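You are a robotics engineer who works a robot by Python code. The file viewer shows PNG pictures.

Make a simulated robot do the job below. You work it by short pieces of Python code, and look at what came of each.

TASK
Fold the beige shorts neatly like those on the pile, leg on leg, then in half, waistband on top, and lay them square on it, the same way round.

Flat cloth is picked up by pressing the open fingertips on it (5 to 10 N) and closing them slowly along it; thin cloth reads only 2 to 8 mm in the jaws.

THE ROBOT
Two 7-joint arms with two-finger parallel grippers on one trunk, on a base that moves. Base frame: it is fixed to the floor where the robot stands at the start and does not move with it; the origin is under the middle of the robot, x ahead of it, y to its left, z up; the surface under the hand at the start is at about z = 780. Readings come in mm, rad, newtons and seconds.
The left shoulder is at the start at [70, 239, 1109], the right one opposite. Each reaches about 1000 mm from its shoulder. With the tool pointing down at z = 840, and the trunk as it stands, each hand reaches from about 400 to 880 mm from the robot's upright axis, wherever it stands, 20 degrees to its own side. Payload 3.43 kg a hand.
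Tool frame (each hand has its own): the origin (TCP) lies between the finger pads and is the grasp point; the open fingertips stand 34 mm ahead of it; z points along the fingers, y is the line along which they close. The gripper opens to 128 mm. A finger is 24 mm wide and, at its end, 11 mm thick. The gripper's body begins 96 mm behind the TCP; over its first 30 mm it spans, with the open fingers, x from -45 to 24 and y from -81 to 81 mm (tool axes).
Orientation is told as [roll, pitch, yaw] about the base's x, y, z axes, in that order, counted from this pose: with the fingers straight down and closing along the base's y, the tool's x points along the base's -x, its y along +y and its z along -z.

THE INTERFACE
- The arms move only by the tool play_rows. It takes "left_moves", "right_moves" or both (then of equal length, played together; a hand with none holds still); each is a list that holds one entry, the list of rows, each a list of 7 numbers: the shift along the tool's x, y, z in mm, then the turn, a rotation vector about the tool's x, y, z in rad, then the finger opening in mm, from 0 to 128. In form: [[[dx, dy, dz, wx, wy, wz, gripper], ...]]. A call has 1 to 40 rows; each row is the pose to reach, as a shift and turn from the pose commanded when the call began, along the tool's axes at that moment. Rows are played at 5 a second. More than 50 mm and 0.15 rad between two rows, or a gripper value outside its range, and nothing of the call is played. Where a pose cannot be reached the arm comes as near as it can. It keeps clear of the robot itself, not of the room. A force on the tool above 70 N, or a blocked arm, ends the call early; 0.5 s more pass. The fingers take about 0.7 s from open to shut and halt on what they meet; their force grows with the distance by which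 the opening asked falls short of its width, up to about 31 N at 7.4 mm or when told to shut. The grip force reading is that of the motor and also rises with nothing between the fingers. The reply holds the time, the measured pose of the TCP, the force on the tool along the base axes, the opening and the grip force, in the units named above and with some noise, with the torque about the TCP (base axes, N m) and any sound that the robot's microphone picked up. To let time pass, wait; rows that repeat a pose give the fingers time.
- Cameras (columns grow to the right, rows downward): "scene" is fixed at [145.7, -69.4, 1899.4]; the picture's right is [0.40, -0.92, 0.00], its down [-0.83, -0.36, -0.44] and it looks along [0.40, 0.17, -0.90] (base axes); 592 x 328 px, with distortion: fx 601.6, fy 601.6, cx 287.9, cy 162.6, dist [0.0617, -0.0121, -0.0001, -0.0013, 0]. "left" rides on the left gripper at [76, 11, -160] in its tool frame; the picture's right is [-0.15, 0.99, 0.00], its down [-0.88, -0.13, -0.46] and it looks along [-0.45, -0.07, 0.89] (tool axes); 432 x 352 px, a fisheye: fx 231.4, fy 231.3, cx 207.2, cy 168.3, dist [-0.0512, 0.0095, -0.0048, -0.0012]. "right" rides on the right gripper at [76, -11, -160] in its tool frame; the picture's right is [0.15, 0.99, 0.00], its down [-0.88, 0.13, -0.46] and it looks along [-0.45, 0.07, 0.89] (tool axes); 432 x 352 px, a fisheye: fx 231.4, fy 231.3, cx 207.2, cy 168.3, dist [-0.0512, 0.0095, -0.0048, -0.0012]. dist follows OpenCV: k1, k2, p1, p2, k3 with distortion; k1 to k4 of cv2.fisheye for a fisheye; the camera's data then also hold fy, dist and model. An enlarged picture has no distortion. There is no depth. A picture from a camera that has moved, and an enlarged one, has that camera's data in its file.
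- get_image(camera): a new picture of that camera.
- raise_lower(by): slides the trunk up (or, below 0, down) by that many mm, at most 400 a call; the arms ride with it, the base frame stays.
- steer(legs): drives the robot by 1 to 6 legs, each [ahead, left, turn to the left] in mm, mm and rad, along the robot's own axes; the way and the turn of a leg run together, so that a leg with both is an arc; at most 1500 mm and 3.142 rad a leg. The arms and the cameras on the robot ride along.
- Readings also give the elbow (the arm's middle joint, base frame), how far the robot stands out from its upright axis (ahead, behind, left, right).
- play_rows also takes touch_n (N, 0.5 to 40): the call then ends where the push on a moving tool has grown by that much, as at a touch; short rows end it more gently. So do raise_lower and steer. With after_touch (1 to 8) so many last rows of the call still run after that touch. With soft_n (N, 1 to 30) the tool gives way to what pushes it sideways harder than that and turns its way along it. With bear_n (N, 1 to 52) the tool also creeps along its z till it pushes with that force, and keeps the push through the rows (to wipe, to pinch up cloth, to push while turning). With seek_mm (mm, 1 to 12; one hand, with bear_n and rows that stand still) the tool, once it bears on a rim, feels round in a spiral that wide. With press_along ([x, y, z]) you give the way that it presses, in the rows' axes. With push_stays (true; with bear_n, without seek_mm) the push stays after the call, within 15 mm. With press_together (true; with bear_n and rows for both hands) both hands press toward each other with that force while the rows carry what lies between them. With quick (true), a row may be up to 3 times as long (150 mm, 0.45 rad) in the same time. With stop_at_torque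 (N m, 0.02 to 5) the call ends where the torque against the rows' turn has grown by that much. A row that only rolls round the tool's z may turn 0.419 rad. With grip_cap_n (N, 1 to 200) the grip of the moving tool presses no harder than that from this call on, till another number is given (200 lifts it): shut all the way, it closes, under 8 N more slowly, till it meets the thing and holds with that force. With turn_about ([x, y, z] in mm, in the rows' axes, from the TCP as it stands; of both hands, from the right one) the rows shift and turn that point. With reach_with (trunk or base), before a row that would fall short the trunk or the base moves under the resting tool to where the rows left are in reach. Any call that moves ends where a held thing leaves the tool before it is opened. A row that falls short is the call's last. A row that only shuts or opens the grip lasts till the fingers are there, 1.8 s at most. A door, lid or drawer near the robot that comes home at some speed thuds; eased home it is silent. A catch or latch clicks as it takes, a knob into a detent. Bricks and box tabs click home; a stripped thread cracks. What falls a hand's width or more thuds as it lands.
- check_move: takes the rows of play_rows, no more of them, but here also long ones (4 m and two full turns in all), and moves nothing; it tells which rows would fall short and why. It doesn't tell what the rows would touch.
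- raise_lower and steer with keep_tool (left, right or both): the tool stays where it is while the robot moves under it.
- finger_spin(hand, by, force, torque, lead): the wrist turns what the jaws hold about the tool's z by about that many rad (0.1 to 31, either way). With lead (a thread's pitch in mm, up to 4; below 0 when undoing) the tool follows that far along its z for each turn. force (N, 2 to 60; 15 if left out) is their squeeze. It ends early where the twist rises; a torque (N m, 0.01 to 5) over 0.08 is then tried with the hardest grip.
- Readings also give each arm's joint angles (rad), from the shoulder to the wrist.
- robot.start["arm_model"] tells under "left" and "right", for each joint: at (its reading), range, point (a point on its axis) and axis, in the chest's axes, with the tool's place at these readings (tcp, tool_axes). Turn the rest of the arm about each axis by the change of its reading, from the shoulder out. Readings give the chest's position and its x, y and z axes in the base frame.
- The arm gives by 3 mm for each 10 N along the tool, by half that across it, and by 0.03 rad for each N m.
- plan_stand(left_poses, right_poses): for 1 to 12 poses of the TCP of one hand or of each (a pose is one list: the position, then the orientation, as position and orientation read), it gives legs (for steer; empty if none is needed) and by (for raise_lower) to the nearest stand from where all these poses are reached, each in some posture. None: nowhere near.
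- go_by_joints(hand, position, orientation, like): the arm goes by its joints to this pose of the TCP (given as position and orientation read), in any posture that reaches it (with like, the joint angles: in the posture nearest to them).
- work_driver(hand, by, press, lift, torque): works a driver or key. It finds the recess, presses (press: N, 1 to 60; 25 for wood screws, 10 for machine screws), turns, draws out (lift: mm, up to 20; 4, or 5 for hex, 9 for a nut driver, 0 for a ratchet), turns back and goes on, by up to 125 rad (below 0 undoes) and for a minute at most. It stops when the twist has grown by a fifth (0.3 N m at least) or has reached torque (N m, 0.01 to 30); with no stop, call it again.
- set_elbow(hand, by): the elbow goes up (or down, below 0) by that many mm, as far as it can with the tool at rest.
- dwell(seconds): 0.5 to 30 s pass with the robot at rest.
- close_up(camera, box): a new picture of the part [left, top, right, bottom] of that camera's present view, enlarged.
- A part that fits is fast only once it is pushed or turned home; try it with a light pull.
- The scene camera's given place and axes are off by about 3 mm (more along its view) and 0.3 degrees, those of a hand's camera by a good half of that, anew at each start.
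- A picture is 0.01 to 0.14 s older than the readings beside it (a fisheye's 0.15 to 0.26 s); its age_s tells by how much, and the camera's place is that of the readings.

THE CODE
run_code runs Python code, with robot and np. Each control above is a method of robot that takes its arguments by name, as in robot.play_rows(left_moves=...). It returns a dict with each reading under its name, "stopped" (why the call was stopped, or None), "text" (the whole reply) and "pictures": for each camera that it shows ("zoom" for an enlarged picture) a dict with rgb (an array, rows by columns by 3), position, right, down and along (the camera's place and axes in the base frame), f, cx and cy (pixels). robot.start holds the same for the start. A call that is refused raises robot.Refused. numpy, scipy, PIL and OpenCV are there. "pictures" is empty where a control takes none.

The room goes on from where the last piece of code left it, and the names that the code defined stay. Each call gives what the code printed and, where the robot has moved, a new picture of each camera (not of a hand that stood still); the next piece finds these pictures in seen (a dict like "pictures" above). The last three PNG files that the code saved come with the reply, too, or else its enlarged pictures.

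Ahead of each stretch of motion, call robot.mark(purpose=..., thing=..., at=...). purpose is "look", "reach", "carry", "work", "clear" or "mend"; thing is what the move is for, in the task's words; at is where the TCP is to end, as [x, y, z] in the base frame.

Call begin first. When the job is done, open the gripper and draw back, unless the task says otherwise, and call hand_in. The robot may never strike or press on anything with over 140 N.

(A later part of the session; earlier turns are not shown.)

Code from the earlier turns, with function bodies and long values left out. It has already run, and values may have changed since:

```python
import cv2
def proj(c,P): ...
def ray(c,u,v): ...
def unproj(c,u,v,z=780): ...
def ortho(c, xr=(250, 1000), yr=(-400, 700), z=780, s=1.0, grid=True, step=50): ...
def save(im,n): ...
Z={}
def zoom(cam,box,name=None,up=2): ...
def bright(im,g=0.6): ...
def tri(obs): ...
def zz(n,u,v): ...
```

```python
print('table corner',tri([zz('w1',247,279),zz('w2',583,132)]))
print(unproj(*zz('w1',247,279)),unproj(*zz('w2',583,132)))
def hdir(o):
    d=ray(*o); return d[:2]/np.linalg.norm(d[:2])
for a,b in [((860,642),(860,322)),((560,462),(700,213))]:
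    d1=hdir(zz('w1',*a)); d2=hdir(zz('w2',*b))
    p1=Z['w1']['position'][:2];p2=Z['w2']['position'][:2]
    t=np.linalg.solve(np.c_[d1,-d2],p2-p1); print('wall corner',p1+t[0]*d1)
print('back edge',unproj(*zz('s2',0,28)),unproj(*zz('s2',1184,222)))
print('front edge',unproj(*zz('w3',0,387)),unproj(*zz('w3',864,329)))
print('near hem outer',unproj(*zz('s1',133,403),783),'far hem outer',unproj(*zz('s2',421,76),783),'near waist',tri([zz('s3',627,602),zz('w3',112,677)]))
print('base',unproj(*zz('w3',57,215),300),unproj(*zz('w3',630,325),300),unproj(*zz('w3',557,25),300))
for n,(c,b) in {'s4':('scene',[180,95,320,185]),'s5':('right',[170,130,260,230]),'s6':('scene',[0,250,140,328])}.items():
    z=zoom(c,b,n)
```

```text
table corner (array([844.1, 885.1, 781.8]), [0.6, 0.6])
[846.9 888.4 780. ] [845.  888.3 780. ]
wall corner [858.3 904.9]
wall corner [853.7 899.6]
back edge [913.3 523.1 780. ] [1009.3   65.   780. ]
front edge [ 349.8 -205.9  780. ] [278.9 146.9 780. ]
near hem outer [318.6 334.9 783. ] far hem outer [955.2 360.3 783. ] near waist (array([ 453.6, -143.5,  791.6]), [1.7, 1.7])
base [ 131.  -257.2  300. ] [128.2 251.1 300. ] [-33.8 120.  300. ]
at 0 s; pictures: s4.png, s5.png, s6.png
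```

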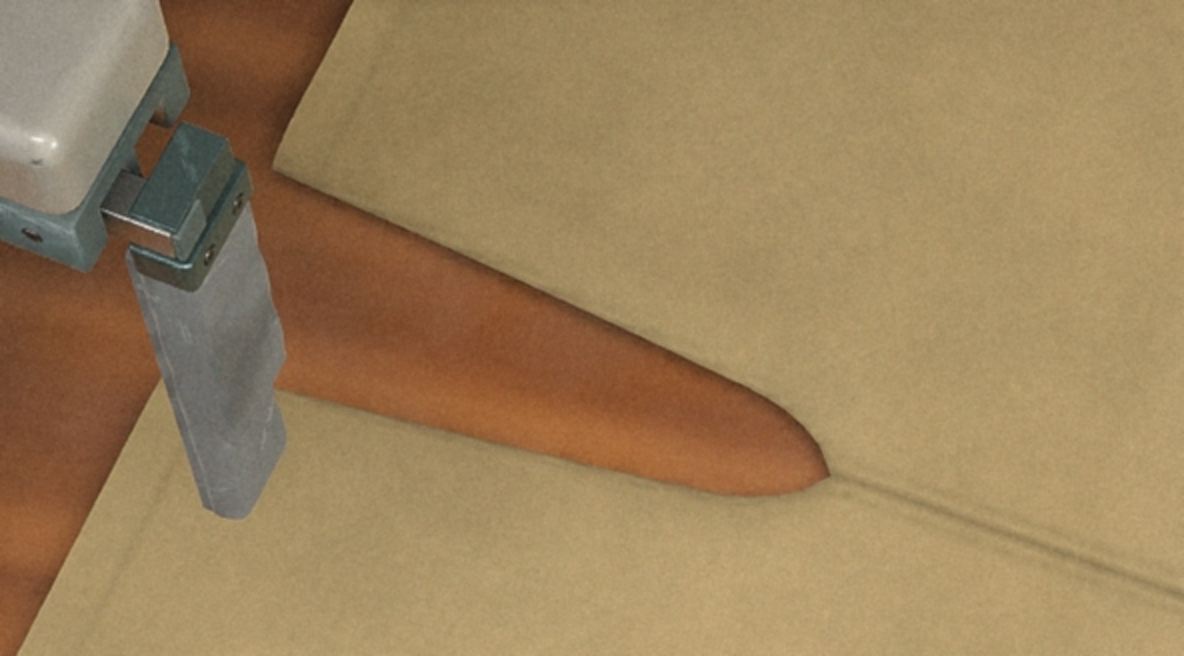

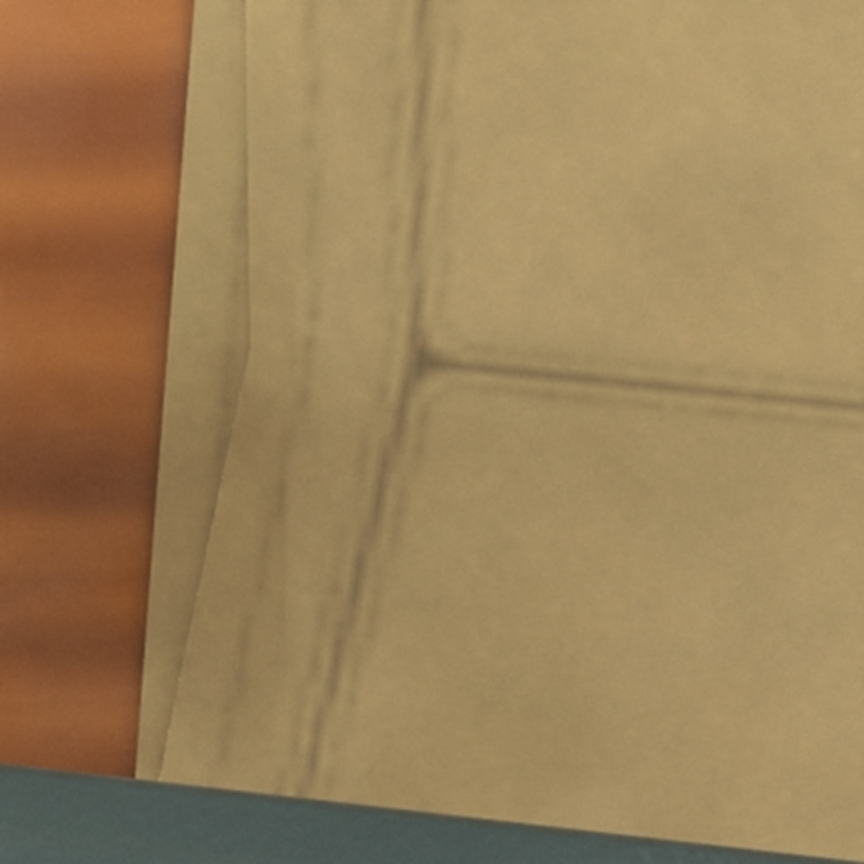

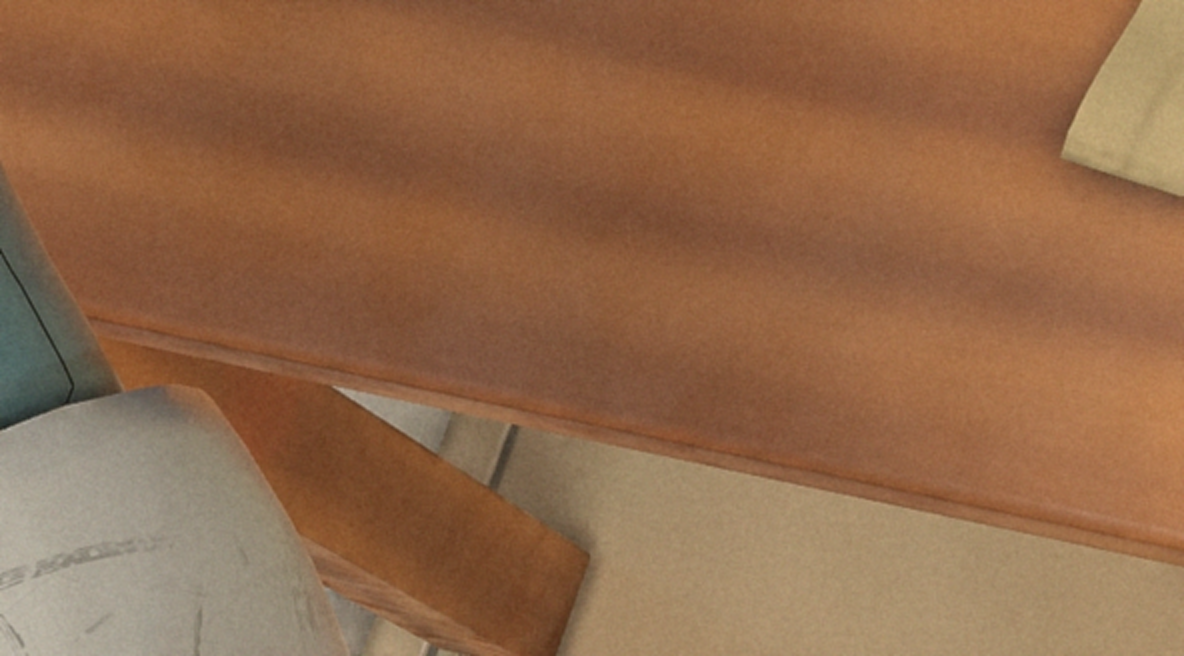

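```python
from scipy.spatial.transform import Rotation as Rot, Slerp
R0=np.diag([-1.,1,-1]); D=np.pi/180
def Rrpy(o): return Rot.from_euler('xyz',o).as_matrix()@R0
def rpy(R): return Rot.from_matrix(R@R0).as_euler('xyz')
def Rt(yaw,lean=(0,0)):
    # yaw deg about the vertical, then fingers leaned toward +x / +y by lean (deg)
    v=np.array([lean[1],-lean[0],0.])*D
    return Rot.from_rotvec(v).as_matrix()@Rot.from_euler('z',yaw*D).as_matrix()@R0
last=robot.start
CMD={h:[np.array(last[h+'_position'],float),Rt(0),128.] for h in('left','right')}
def meas(h,r=None):
    r=r or last; return np.array(r[h+'_position'],float),Rrpy(r[h+'_orientation'])
def tip(h,r=None):
    p,R=meas(h,r); return p+34*R[:,2]
def rows(h,poses):
    p0,Ra,_=CMD[h]; out=[]
    for p,R,g in poses:
        out.append([*map(float,Ra.T@(np.asarray(p)-p0)),*map(float,Rot.from_matrix(Ra.T@R).as_rotvec()),float(g)])
    return out
def steps(h,poses):
    P=[CMD[h]]+list(poses)
    return max(np.linalg.norm(np.asarray(a[0])-b[0]) for a,b in zip(P,P[1:])),max(Rot.from_matrix(a[1].T@b[1]).magnitude() for a,b in zip(P,P[1:]))
def show(r):
    print('t',r['time'],'stopped',r['stopped'],'base',r.get('robot x, y, heading'),'chest z',r['chest position'][2])
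    for h in('left','right'):
        print(h,'tcp',r[h+'_position'],'tip',tip(h,r),'rpy',np.array(r[h+'_orientation'])/D,'F',r[h+'_ft_force'],'gap',r[h+'_finger_gap'],'gf',r[h+'_gripper_force'],'elbow',r[h+'_elbow'])
def args(L,Rr):
    kw={}
    if L is not None: kw['left_moves']=[rows('left',L)]
    if Rr is not None: kw['right_moves']=[rows('right',Rr)]
    return kw
def check(L=None,Rr=None):
    for h,P in(('left',L),('right',Rr)):
        if P is not None: print(h,len(P),'max step %.1f mm %.3f rad'%steps(h,P))
    print(robot.check_move(**args(L,Rr))['text'])
def play(L=None,Rr=None,**kw):
    global last
    r=robot.play_rows(**args(L,Rr),**kw); last=r
    for h,P in(('left',L),('right',Rr)):
        if P is None: continue
        CMD[h]=[np.array(P[-1][0],float),P[-1][1],P[-1][2]]
        p,R=meas(h,r)
        if r['stopped'] or 'bear_n' in kw or np.linalg.norm(p-CMD[h][0])>4: CMD[h][0]=p
        if Rot.from_matrix(R.T@CMD[h][1]).magnitude()>0.03: CMD[h][1]=R
    show(r); return r
def ease(n,a=0.2):
    t=(np.arange(n)+.5)/n; v=np.minimum(1,np.minimum(t,1-t)/a+0.15); return np.cumsum(v)/v.sum()
def lerp(a,b,s): return np.asarray(a,float)*(1-s)+np.asarray(b,float)*s
def TP(t,R,g): return (np.asarray(t,float)-34*R[:,2],R,g)   # pose from fingertip point
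n=26
L=[(lerp(CMD['left'][0],[340,308,880],s),Rt(-177.7*s),lerp(128,38,s)) for s in ease(n)]
Rr=[(lerp(CMD['right'][0],[471,-116,880],s),Rt(2.3*s),lerp(128,38,s)) for s in ease(n)]
check(L,Rr)
```

```text
left 26 max step 9.5 mm 0.139 rad
right 26 max step 7.4 mm 0.002 rad
left hand would fall short: row 20, 21, 22, 23, 24, 25, 26 (row 20: joint 4 at its end (1 is at the shoulder); short by 4.0 mm and 0.035 rad; the last pose is in reach with the trunk moved by -150.0 mm; with reach_with the robot looks for a place from which the rows are in reach)
at 0 s; pictures: scene
```

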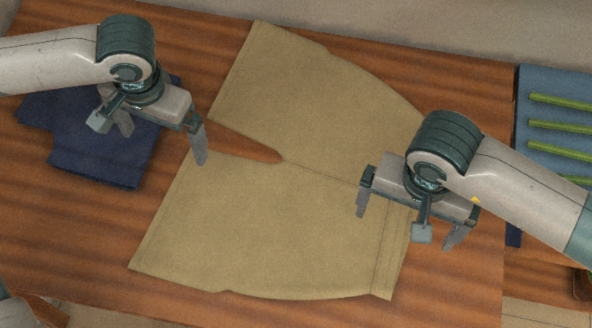

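```python
AM=robot.start['arm_model']
def fk(h,q):
    m=AM[h]; T=np.eye(4); pts=[]
    for i in range(7):
        a=np.array(m['axis'][i]);a/=np.linalg.norm(a);p=np.array(m['point'][i])
        pts.append((T@np.r_[p,1])[:3])
        R=Rot.from_rotvec(a*(q[i]-m['at'][i])).as_matrix(); M=np.eye(4);M[:3,:3]=R;M[:3,3]=p-R@p; T=T@M
    return np.array(pts),(T@np.r_[m['tcp'],1])[:3],T[:3,:3]@np.array(m['tool_axes']).T
for j4 in(0.035,0.2,0.4,0.6,1,2,2.4,2.513):
    q=list(AM['left']['at']);q[3]=j4;P,_,_=fk('left',q);print(j4,np.linalg.norm(P[5]-P[1]))
def sh(h,b,z=1109):
    s=1 if h=='left' else -1; c,si=np.cos(b[2]*D),np.sin(b[2]*D)
    return np.array([b[0]+65.7*c-s*239*si,b[1]+65.7*si+s*239*c,z])
for hd in(10,12,14):
    print(hd,[round(np.linalg.norm(sh('left',(4,0,hd))-[338,306,z])) for z in(1050,1116)],round(np.linalg.norm(sh('right',(4,0,hd))-[471,-116,1100])))
print(robot.plan_stand(left_poses=[[338,306,815,0,0,-3.1],[338,306,880,0,0,-3.1]],right_poses=[[471,-116,815,0,0,0.04]])['text'])
```

```text
0.035 765.9926545778419
0.2 767.7167611832903
0.4 762.9063349620884
0.6 750.5844666118328
1 703.999240756226
2 474.58163346213877
2.4 348.704806459675
2.513 311.08152650829936
10 [322, 316] 377
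12 [330, 325] 368
14 [338, 333] 360
legs: []
by: -200.0
at 0 s; pictures: scene
```

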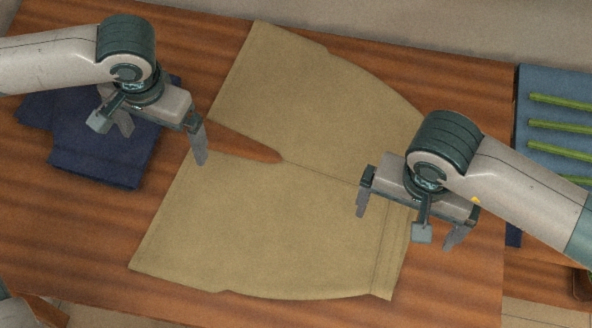

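```python
robot.mark(purpose='reach',thing='near hem corner and near waistband corner of the beige shorts',at=[338,306,815])
def sync(r):
    global last
    last=r
    for h in('left','right'):
        p,R=meas(h,r); CMD[h][0]=p; CMD[h][1]=R
    show(r)
r=robot.steer(legs=[[0,0,12.5*D]],keep_tool='both'); sync(r)
n=26
L=[(lerp(CMD['left'][0],[340,308,880],s),Rt(-177.7*s),lerp(128,38,s)) for s in ease(n)]
Rr=[(lerp(CMD['right'][0],[471,-116,880],s),Rt(2.3*s),lerp(128,38,s)) for s in ease(n)]
check(L,Rr)
```

```text
t 2.5 stopped None base [0.8, 3.6, 0.221] chest z 1108.0
left tcp [499.1, 303.6, 1020.7] tip [499.  303.7 986.7] rpy [0.1 0.2 0. ] F [0.3, 0.0, 0.4] gap 128.0 gf 0.1 elbow [284.0, 565.0, 1222.0]
right tcp [509.8, -113.2, 1039.7] tip [ 509.7 -113.1 1005.7] rpy [0.2 0.1 0. ] F [0.3, 0.5, -0.1] gap 128.0 gf 0.1 elbow [472.0, -444.0, 1210.0]
left 26 max step 9.5 mm 0.139 rad
right 26 max step 7.4 mm 0.004 rad
every row is in reach
at 3 s; pictures: scene
```

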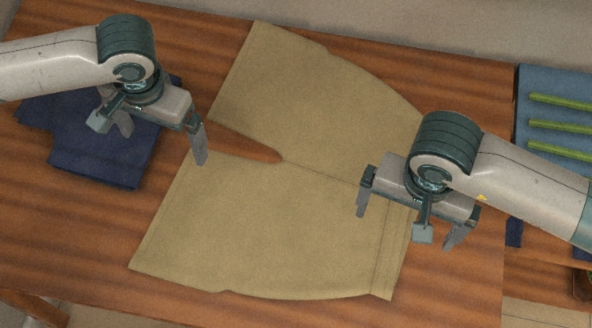

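```python
n=26
L=[(lerp(CMD['left'][0],[340,308,852],s),Rt(-177.7*s),lerp(128,38,s)) for s in ease(n)]
Rr=[(lerp(CMD['right'][0],[471,-116,852],s),Rt(2.3*s),lerp(128,38,s)) for s in ease(n)]
r=play(L,Rr)
print(r['left_joint angles'],r['right_joint angles'],r['stands out'])
```

```text
t 9.1 stopped None base [0.8, 3.6, 0.221] chest z 1107.9
left tcp [339.8, 307.9, 852.0] tip [339.7 308.  818. ] rpy [  -0.1   -0.2 -177.5] F [0.3, -0.1, 0.4] gap 38.9 gf 0.1 elbow [223.0, 625.0, 1098.0]
right tcp [470.1, -115.9, 852.4] tip [ 470.  -116.   818.4] rpy [-0.1  0.1  2.1] F [0.5, -0.4, 0.2] gap 38.9 gf 0.0 elbow [480.0, -454.0, 1108.0]
[1.539, 0.923, -1.602, 2.468, 1.515, -1.553, -1.772] [1.578, 0.874, -1.641, 2.361, -1.616, 1.524, -1.471] [500.0, 300.0, 630.0, 620.0]
at 9 s; pictures: scene, right, left
```

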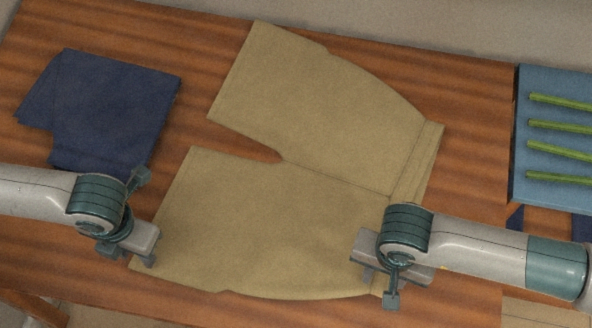

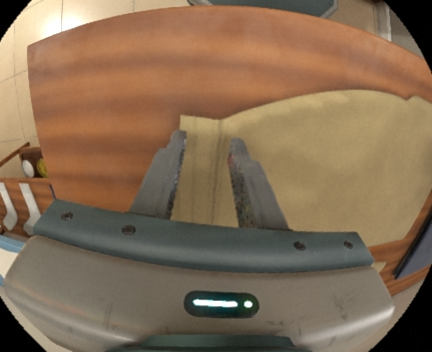

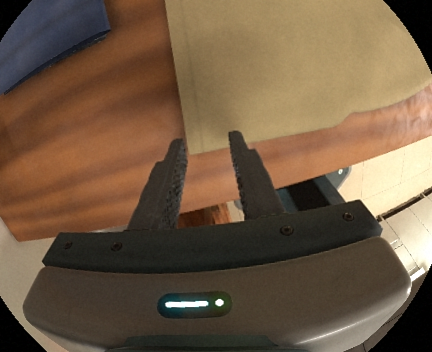

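```python
SC1=seen['scene']
zs=zoom('scene',[0,0,592,328]); 
for n,(c,b) in {'l1':('left',[160,100,260,190]),'r1':('right',[160,90,260,180]),'pile':('scene',[0,35,210,185])}.items(): zoom(c,b,n)
zoom('scene',[370,100,490,210],'fw')
a=ortho(Z['l1'],xr=(290,390),yr=(260,370),z=784,s=6,step=10); b=ortho(Z['r1'],xr=(420,520),yr=(-170,-60),z=787,s=6,step=10)
save(np.hstack([a,b]),'a.png')
save(bright(ortho(Z['pile'],xr=(410,780),yr=(360,760),z=800,s=2.5,step=20),0.6),'b.png')
save(ortho(SC1,xr=(280,1000),yr=(-200,420),z=784,s=1.4),'c.png')
```

```text
at 9 s; pictures: a.png, b.png, c.png
```

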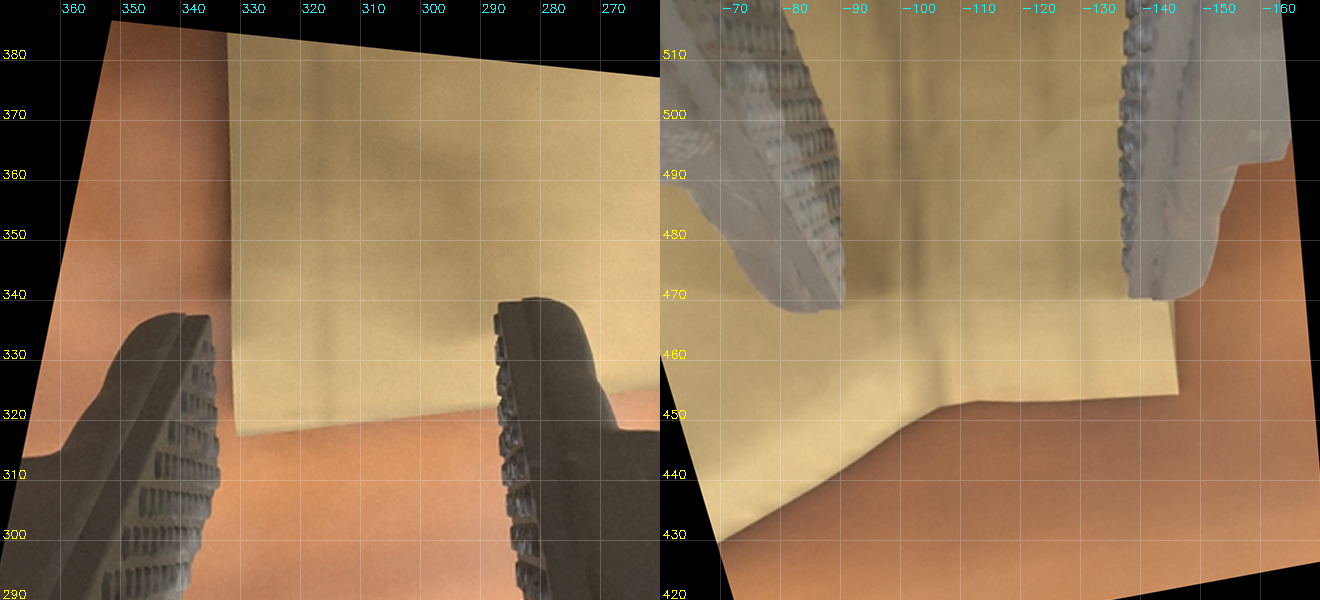

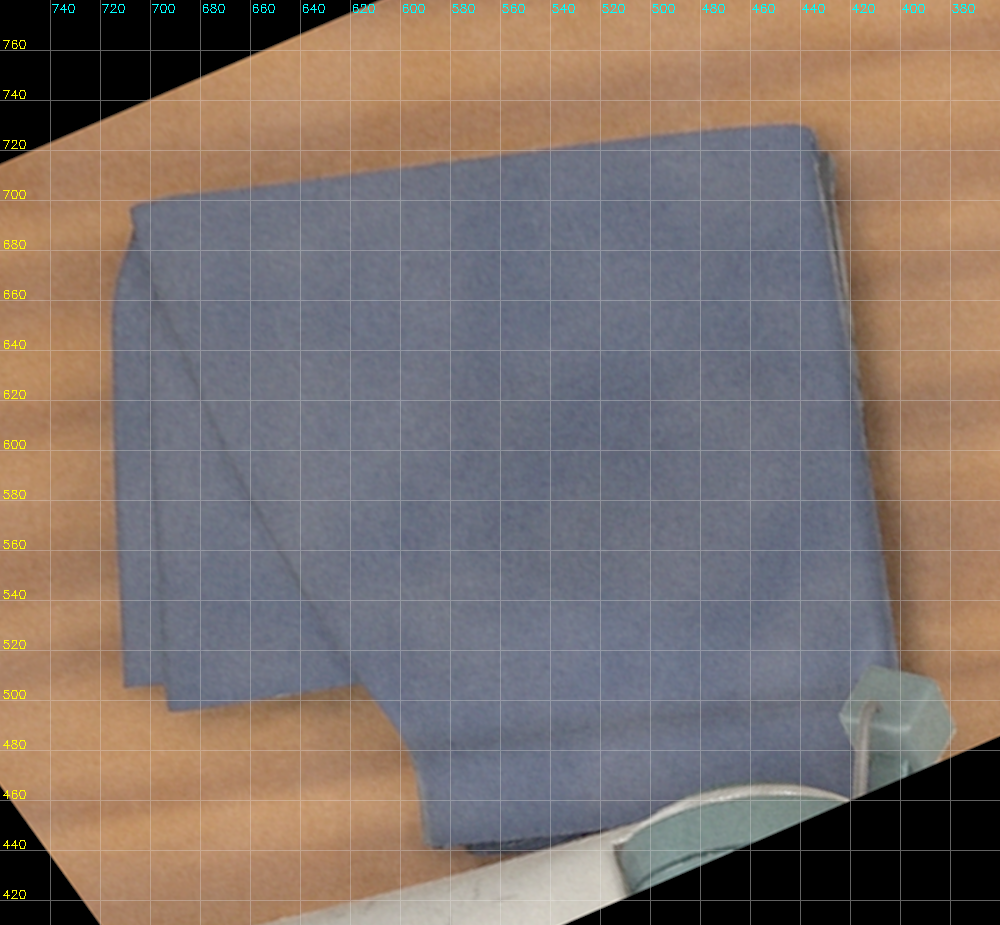

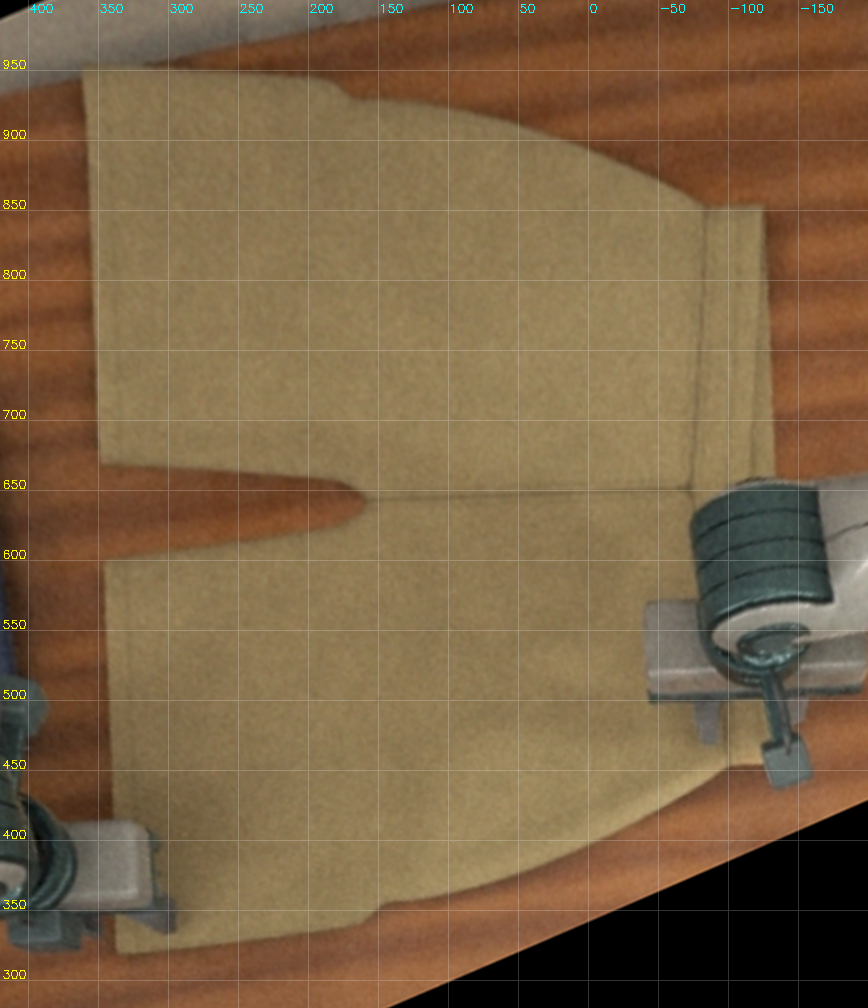

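```python
n=4
L=[(lerp(CMD['left'][0],[338,304,822],s),Rt(-177.7),38) for s in ease(n)]
Rr=[(lerp(CMD['right'][0],[471,-118.5,824],s),Rt(2.3),38) for s in ease(n)]
r=play(L,Rr)
L=[(CMD['left'][0],CMD['left'][1],38)]*4; Rr=[(CMD['right'][0],CMD['right'][1],38)]*4
r=play(L,Rr,bear_n=7,push_stays=True); print(r['text'])
zoom('left',[160,100,260,190],'l1');zoom('right',[160,90,260,180],'r1')
```

```text
t 10.5 stopped None base [0.8, 3.6, 0.221] chest z 1107.9
left tcp [337.4, 303.9, 822.5] tip [337.3 304.  788.5] rpy [  -0.1   -0.2 -177.5] F [0.2, 0.0, 0.6] gap 38.9 gf 0.2 elbow [226.0, 623.0, 1079.0]
right tcp [470.4, -118.7, 825.1] tip [ 470.3 -118.8  791.1] rpy [-0.1  0.1  2. ] F [-0.1, 0.2, 0.2] gap 38.9 gf 0.0 elbow [478.0, -456.0, 1091.0]
t 11.9 stopped None base [0.8, 3.6, 0.221] chest z 1108.0
left tcp [337.1, 303.7, 816.6] tip [337.  303.8 782.6] rpy [  -0.1   -0.1 -177.5] F [1.3, -1.2, 6.4] gap 37.7 gf 0.0 elbow [226.0, 622.0, 1075.0]
right tcp [469.9, -119.2, 817.3] tip [ 470.1 -119.1  783.3] rpy [ 0.1 -0.3  2.1] F [0.1, 0.2, 4.4] gap 37.7 gf 0.0 elbow [477.0, -457.0, 1086.0]
time: 11.9
left_position: [337.1, 303.7, 816.6]
left_orientation: [-0.002, -0.002, -3.098]
left_ft_force: [1.3, -1.2, 6.4]
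left_mean force: [0.39, -0.02, 2.63]
left_still pressing with: 7
left_wrist_torque: [0.05, 0.09, 0.03]
left_finger_gap: 37.7
left_gripper_force: 0.0
left_joint angles: [1.463, 0.913, -1.642, 2.464, 1.405, -1.525, -1.759]
left_elbow: [226.0, 622.0, 1075.0]
right_position: [469.9, -119.2, 817.3]
right_orientation: [0.002, -0.005, 0.037]
right_ft_force: [0.1, 0.2, 4.4]
right_mean force: [-0.01, 0.0, 1.59]
right_still pressing with: 7
right_wrist_torque: [0.08, 0.01, 0.0]
right_finger_gap: 37.7
right_gripper_force: 0.0
right_joint angles: [1.506, 0.881, -1.674, 2.358, -1.717, 1.492, -1.475]
right_elbow: [477.0, -457.0, 1086.0]
left joints allow a turn about the tool's z of: [1.222, -4.712]
right joints allow a turn about the tool's z of: [4.538, -1.396]
trunk travel left (down, up): [-589.0, 351.0]
robot x, y, heading: [0.8, 3.6, 0.221]
stands out: [490.0, 300.0, 630.0, 620.0]
chest position: [3.2, 0.6, 1108.0]
chest axes: [[0.976, 0.2177, -0.0029], [-0.2177, 0.976, 0.0001], [0.0029, 0.0006, 1.0]]
at 12 s; pictures: scene, right, left, l1.png, r1.png
```

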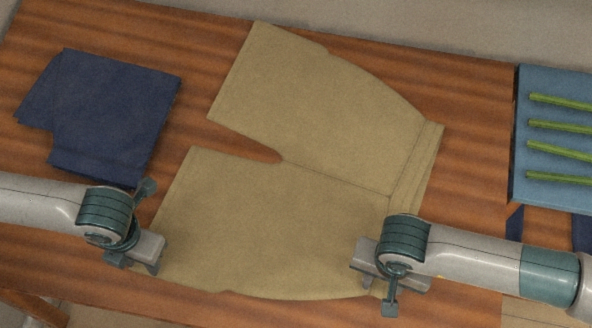

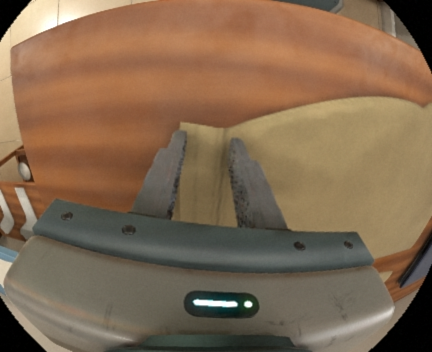

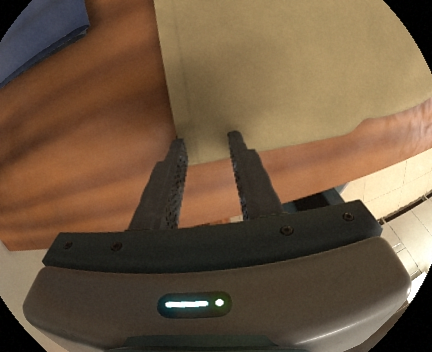

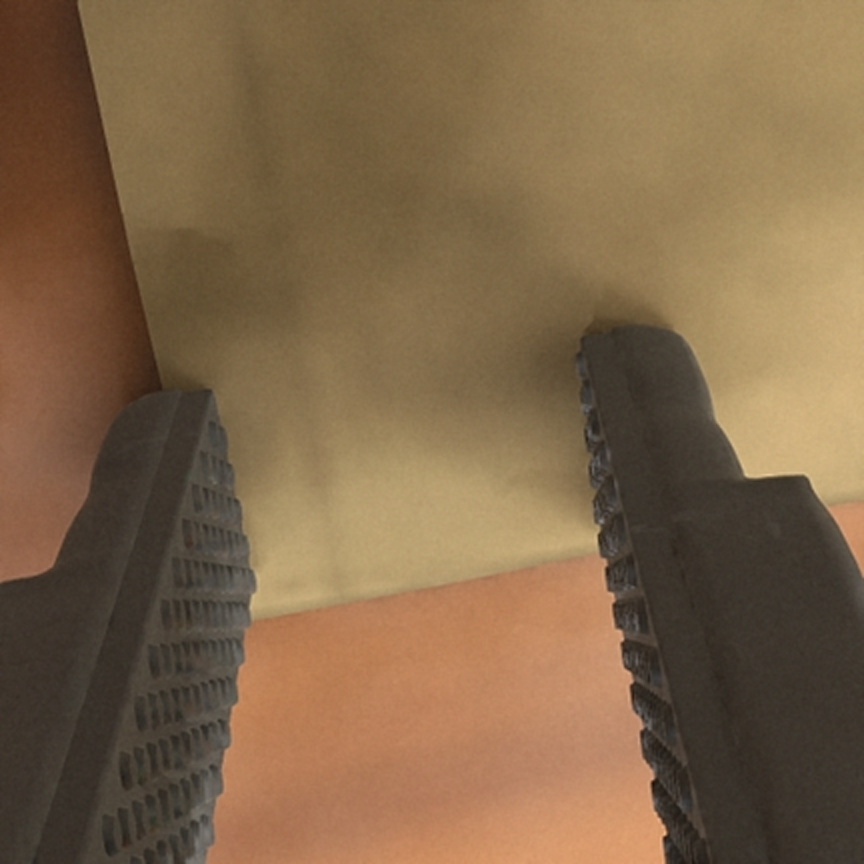

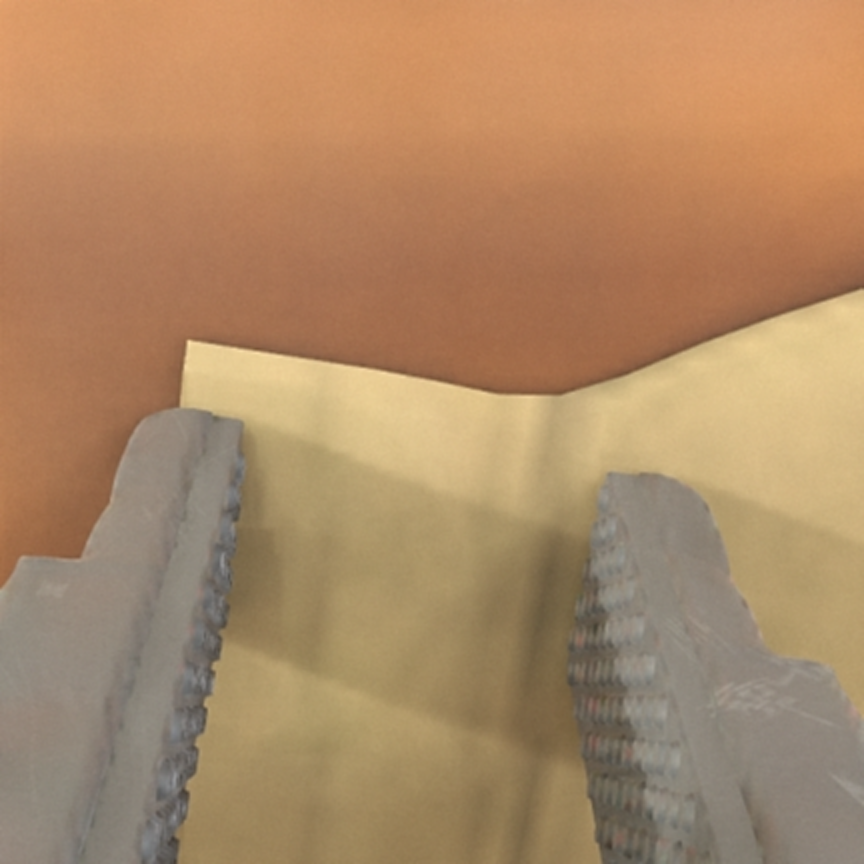

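```python
U=np.array([-0.04,0.999,0.])
pl,pr=CMD['left'][0].copy(),CMD['right'][0].copy()
gs=[38,34,30,26,22,18,14,10,5,0,0]
L=[(pl-U*13*min(1,(38-g)/33),CMD['left'][1],g) for g in gs]
Rr=[(pr+U*13*min(1,(38-g)/33),CMD['right'][1],g) for g in gs]
r=play(L,Rr,bear_n=7)
zoom('left',[150,90,270,200],'l1');zoom('right',[150,80,270,190],'r1')
```

```text
t 19.1 stopped None base [0.8, 3.6, 0.221] chest z 1107.9
left tcp [337.8, 291.6, 816.5] tip [337.9 291.7 782.5] rpy [  -0.1    0.2 -177.5] F [0.8, 1.2, 6.9] gap 6.3 gf 10.4 elbow [239.0, 615.0, 1073.0]
right tcp [469.2, -105.9, 817.3] tip [ 469.4 -106.   783.3] rpy [-0.1 -0.3  2.2] F [0.5, -1.4, 7.2] gap 4.8 gf 4.7 elbow [486.0, -442.0, 1084.0]
at 19 s; pictures: scene, right, left, l1.png, r1.png
```

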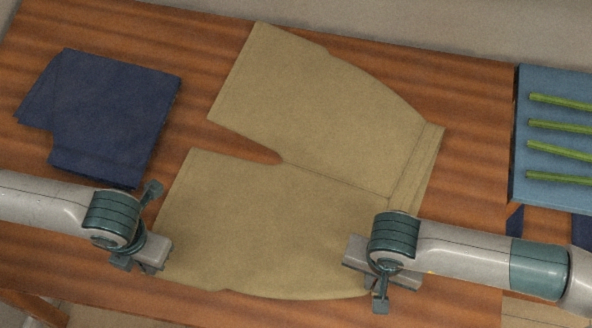

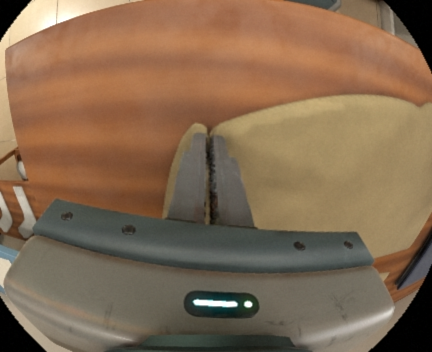

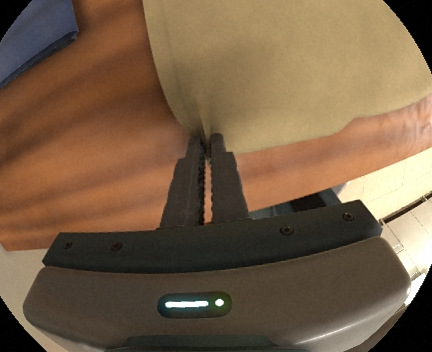

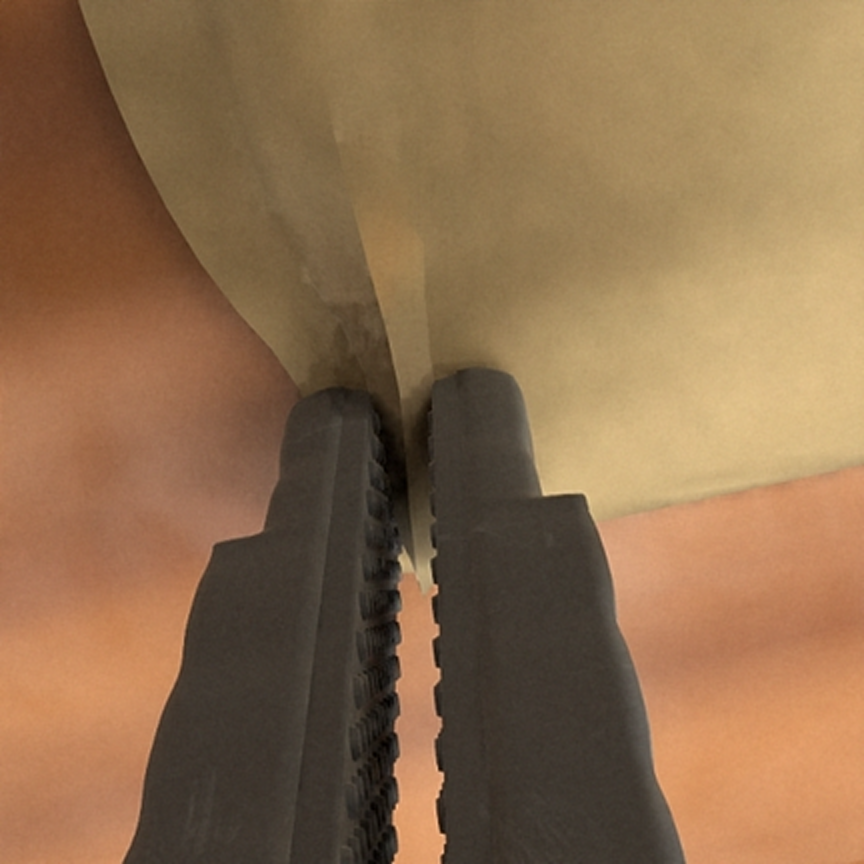

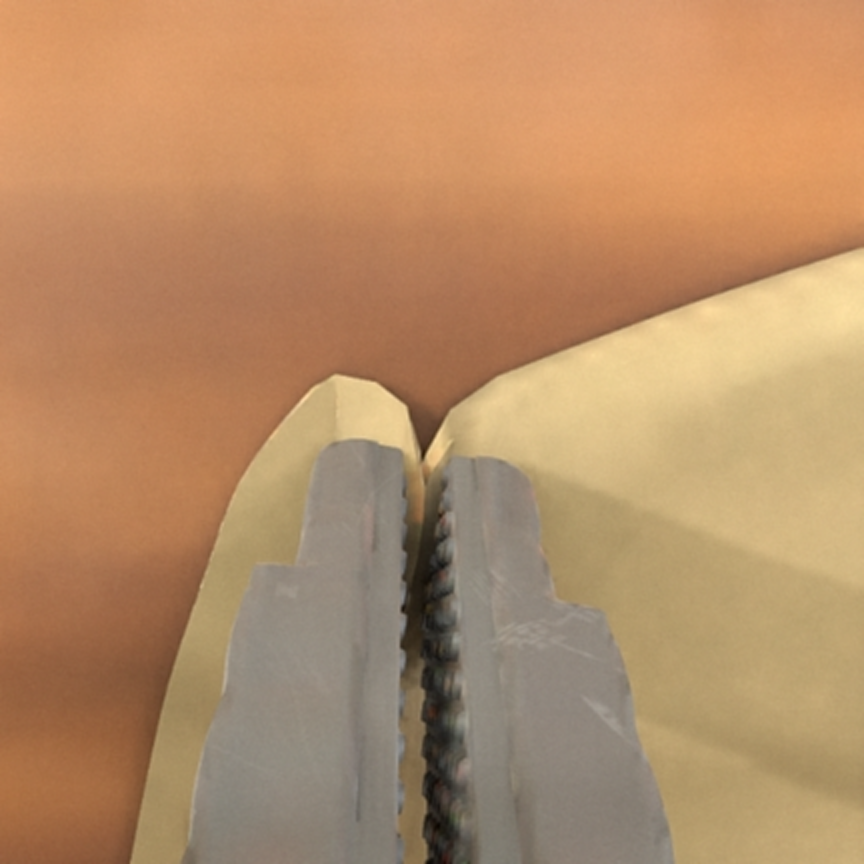

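```python
r=robot.get_image(camera='left'); print({k:v for k,v in r.items() if k not in('pictures','text')})
zoom('left',[240,130,400,240],'t1'); zoom('right',[150,0,370,60],'t2')
save(bright(cv2.resize(Z['t1']['rgb'],None,fx=2,fy=2,interpolation=cv2.INTER_CUBIC),0.6),'t1.png')
```

```text
{'stopped': None, 'taken': ''}
at 19 s; pictures: t2.png, t1.png
```

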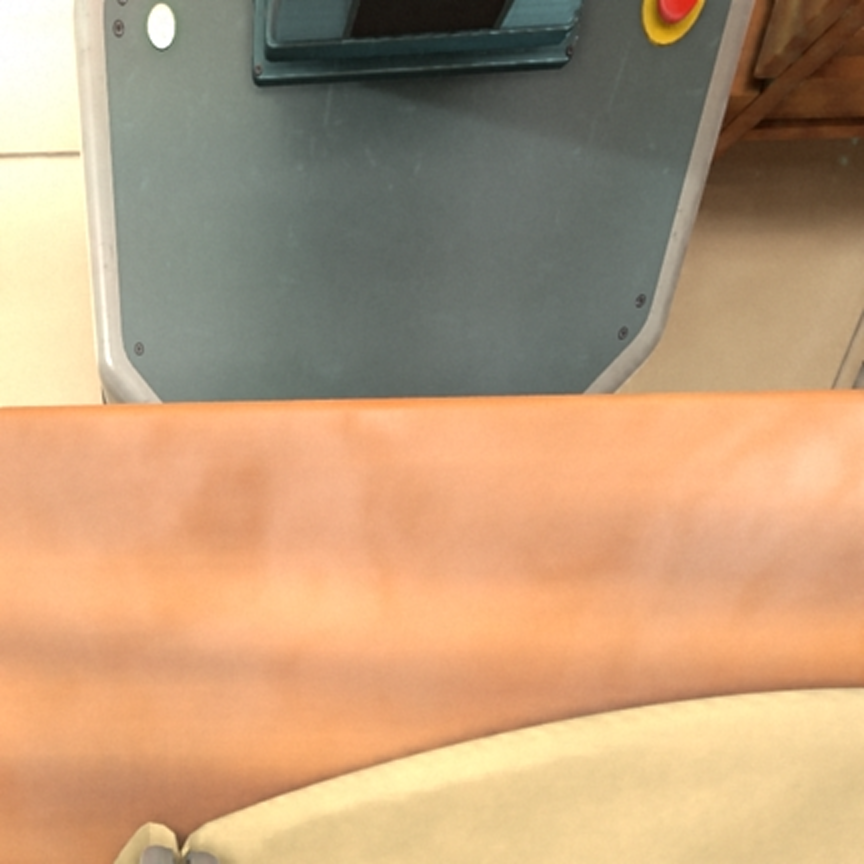

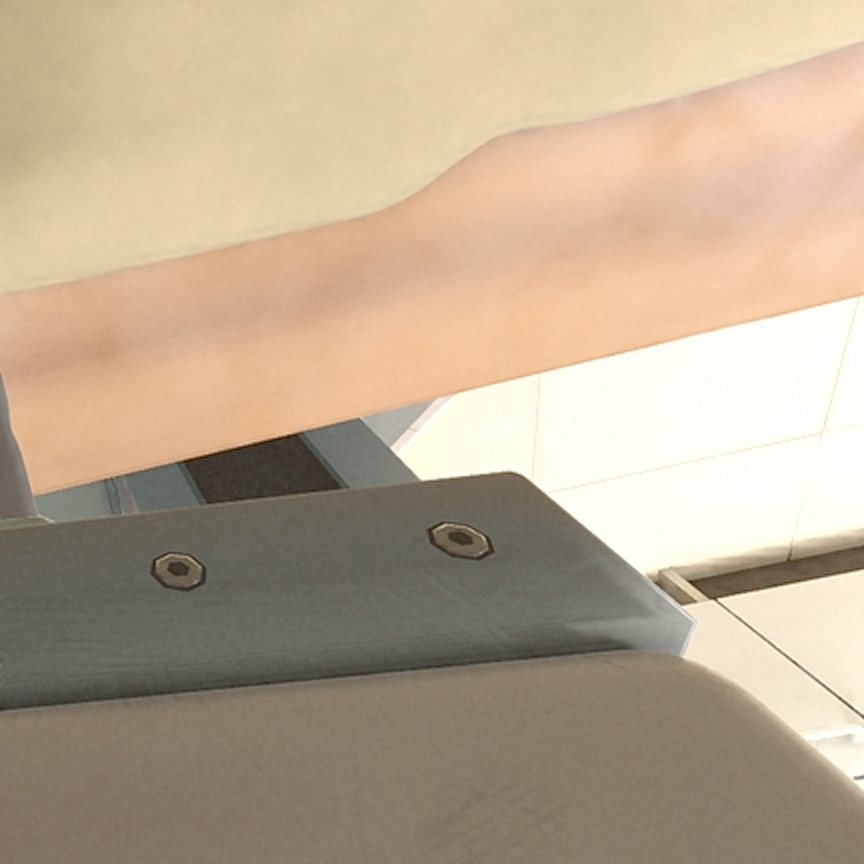

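```python
A=np.array([0.9993,0.0371,0.]); U=np.array([-0.0371,0.9993,0.]); EZ=np.array([0,0,1.])
tl0,tr0=tip('left'),tip('right')
n=16; ss=ease(n,0.25); ys=np.minimum(1,(np.arange(n)+0.5)/(n-1.5))
L=[TP(tl0+A*214*s+EZ*205*np.sin(np.pi/2*s)-U*8*s,Rt(-177.7+90*y),0) for s,y in zip(ss,ys)]
Rr=[TP(tr0+A*102*s+EZ*112*np.sin(np.pi/2*s)-U*5*s,Rt(2.3-90*y),0) for s,y in zip(ss,ys)]
check(L,Rr)
robot.mark(purpose='work',thing='fold the beige shorts leg on leg',at=[935,308,825])
r=play(L,Rr)
```

```text
left 16 max step 28.8 mm 0.108 rad
right 16 max step 15.1 mm 0.108 rad
every row is in reach
t 23.0 stopped None base [0.8, 3.6, 0.221] chest z 1107.2
left tcp [552.3, 290.5, 1019.2] tip [552.3 290.3 985.2] rpy [  0.   -0.3 -87.6] F [-0.1, -2.7, -1.0] gap 4.4 gf 30.9 elbow [322.0, 536.0, 1199.0]
right tcp [572.2, -106.6, 927.2] tip [ 572.1 -106.5  893.2] rpy [ -0.1   0.1 -87.8] F [-0.5, 2.8, 0.0] gap 3.0 gf 31.7 elbow [489.0, -436.0, 1143.0]
at 23 s; pictures: scene, right, left
```

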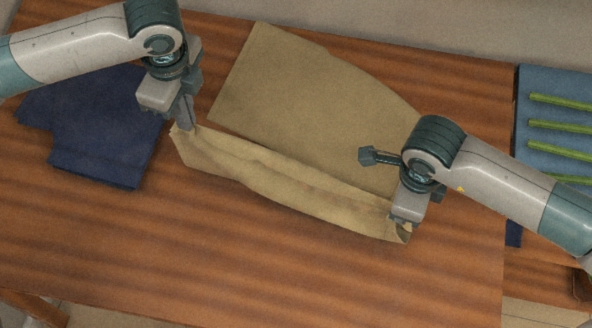

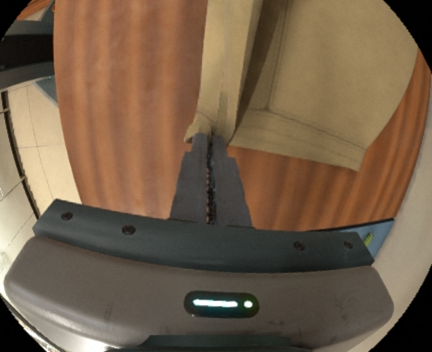

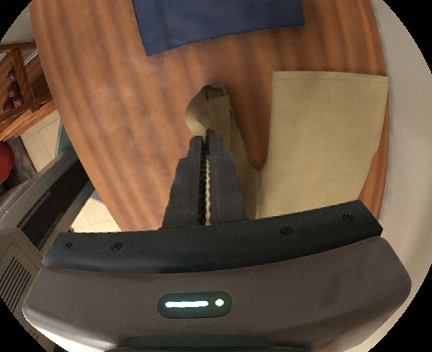

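```python
zoom('scene',[150,100,430,255],'a'); zoom('left',[150,60,290,220],'b'); zoom('right',[150,0,310,170],'c')
```

```text
at 23 s; pictures: a.png, b.png, c.png
```

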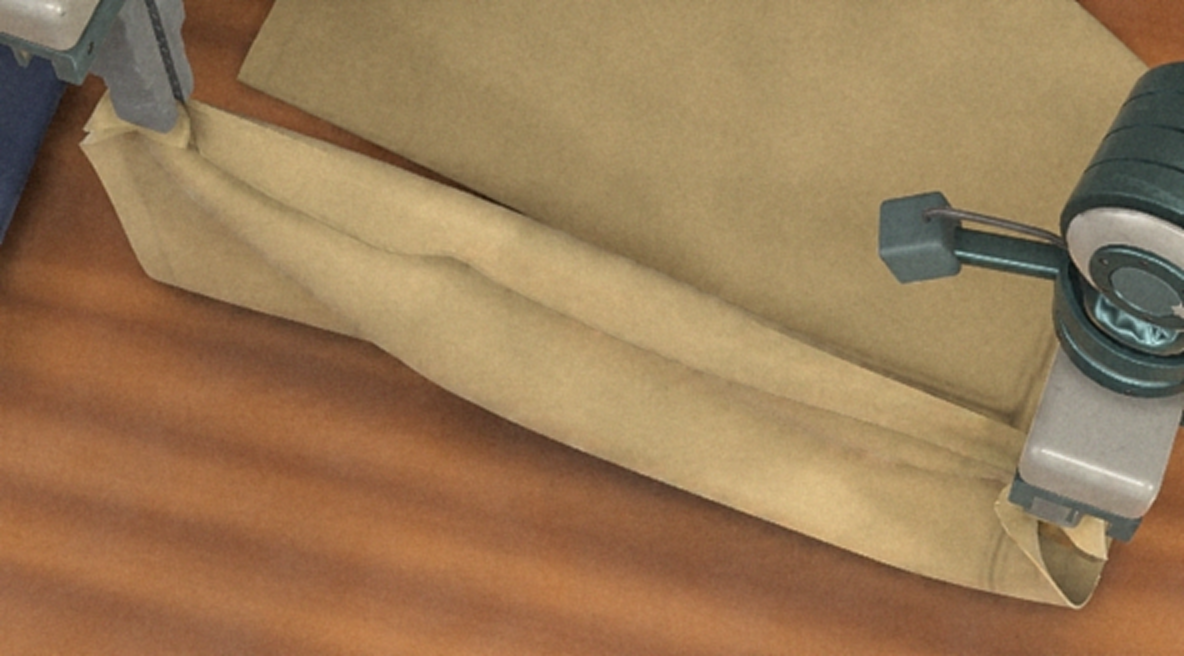

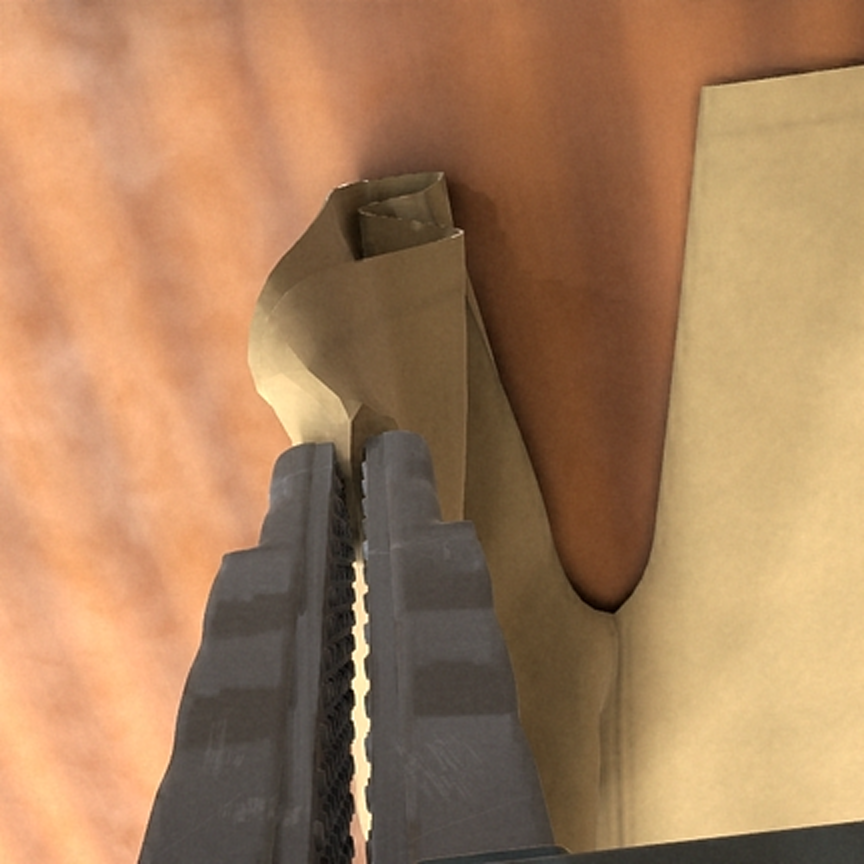

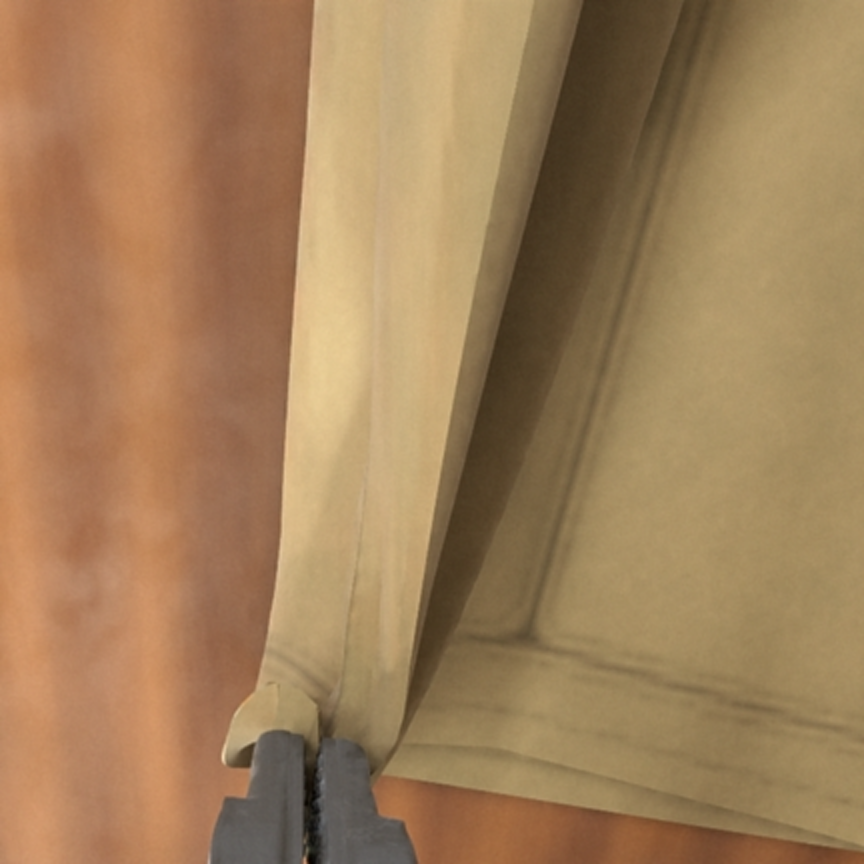

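```python
r=robot.steer(legs=[[165,-18,0]]); sync(r); print(r['stands out'])
zoom('scene',[150,40,450,215],'a')
```

```text
t 30.4 stopped stopped in leg 1: the robot was blocked (base on something outside, ahead, 0.14 m up); the commanded pose is now the measured one base [159.8, 20.3, 0.218] chest z 1107.2
left tcp [712.5, 309.4, 1018.2] tip [712.4 309.3 984.2] rpy [ -0.1  -0.2 -87.6] F [0.8, -2.5, -0.8] gap 4.4 gf 31.2 elbow [481.0, 555.0, 1199.0]
right tcp [732.9, -86.7, 926.5] tip [732.8 -86.8 892.5] rpy [ -0.1  -0.1 -87.6] F [0.2, 1.6, 0.5] gap 3.0 gf 30.9 elbow [651.0, -416.0, 1143.0]
[670.0, 300.0, 520.0, 600.0]
at 31 s; pictures: scene, right, left, a.png
```

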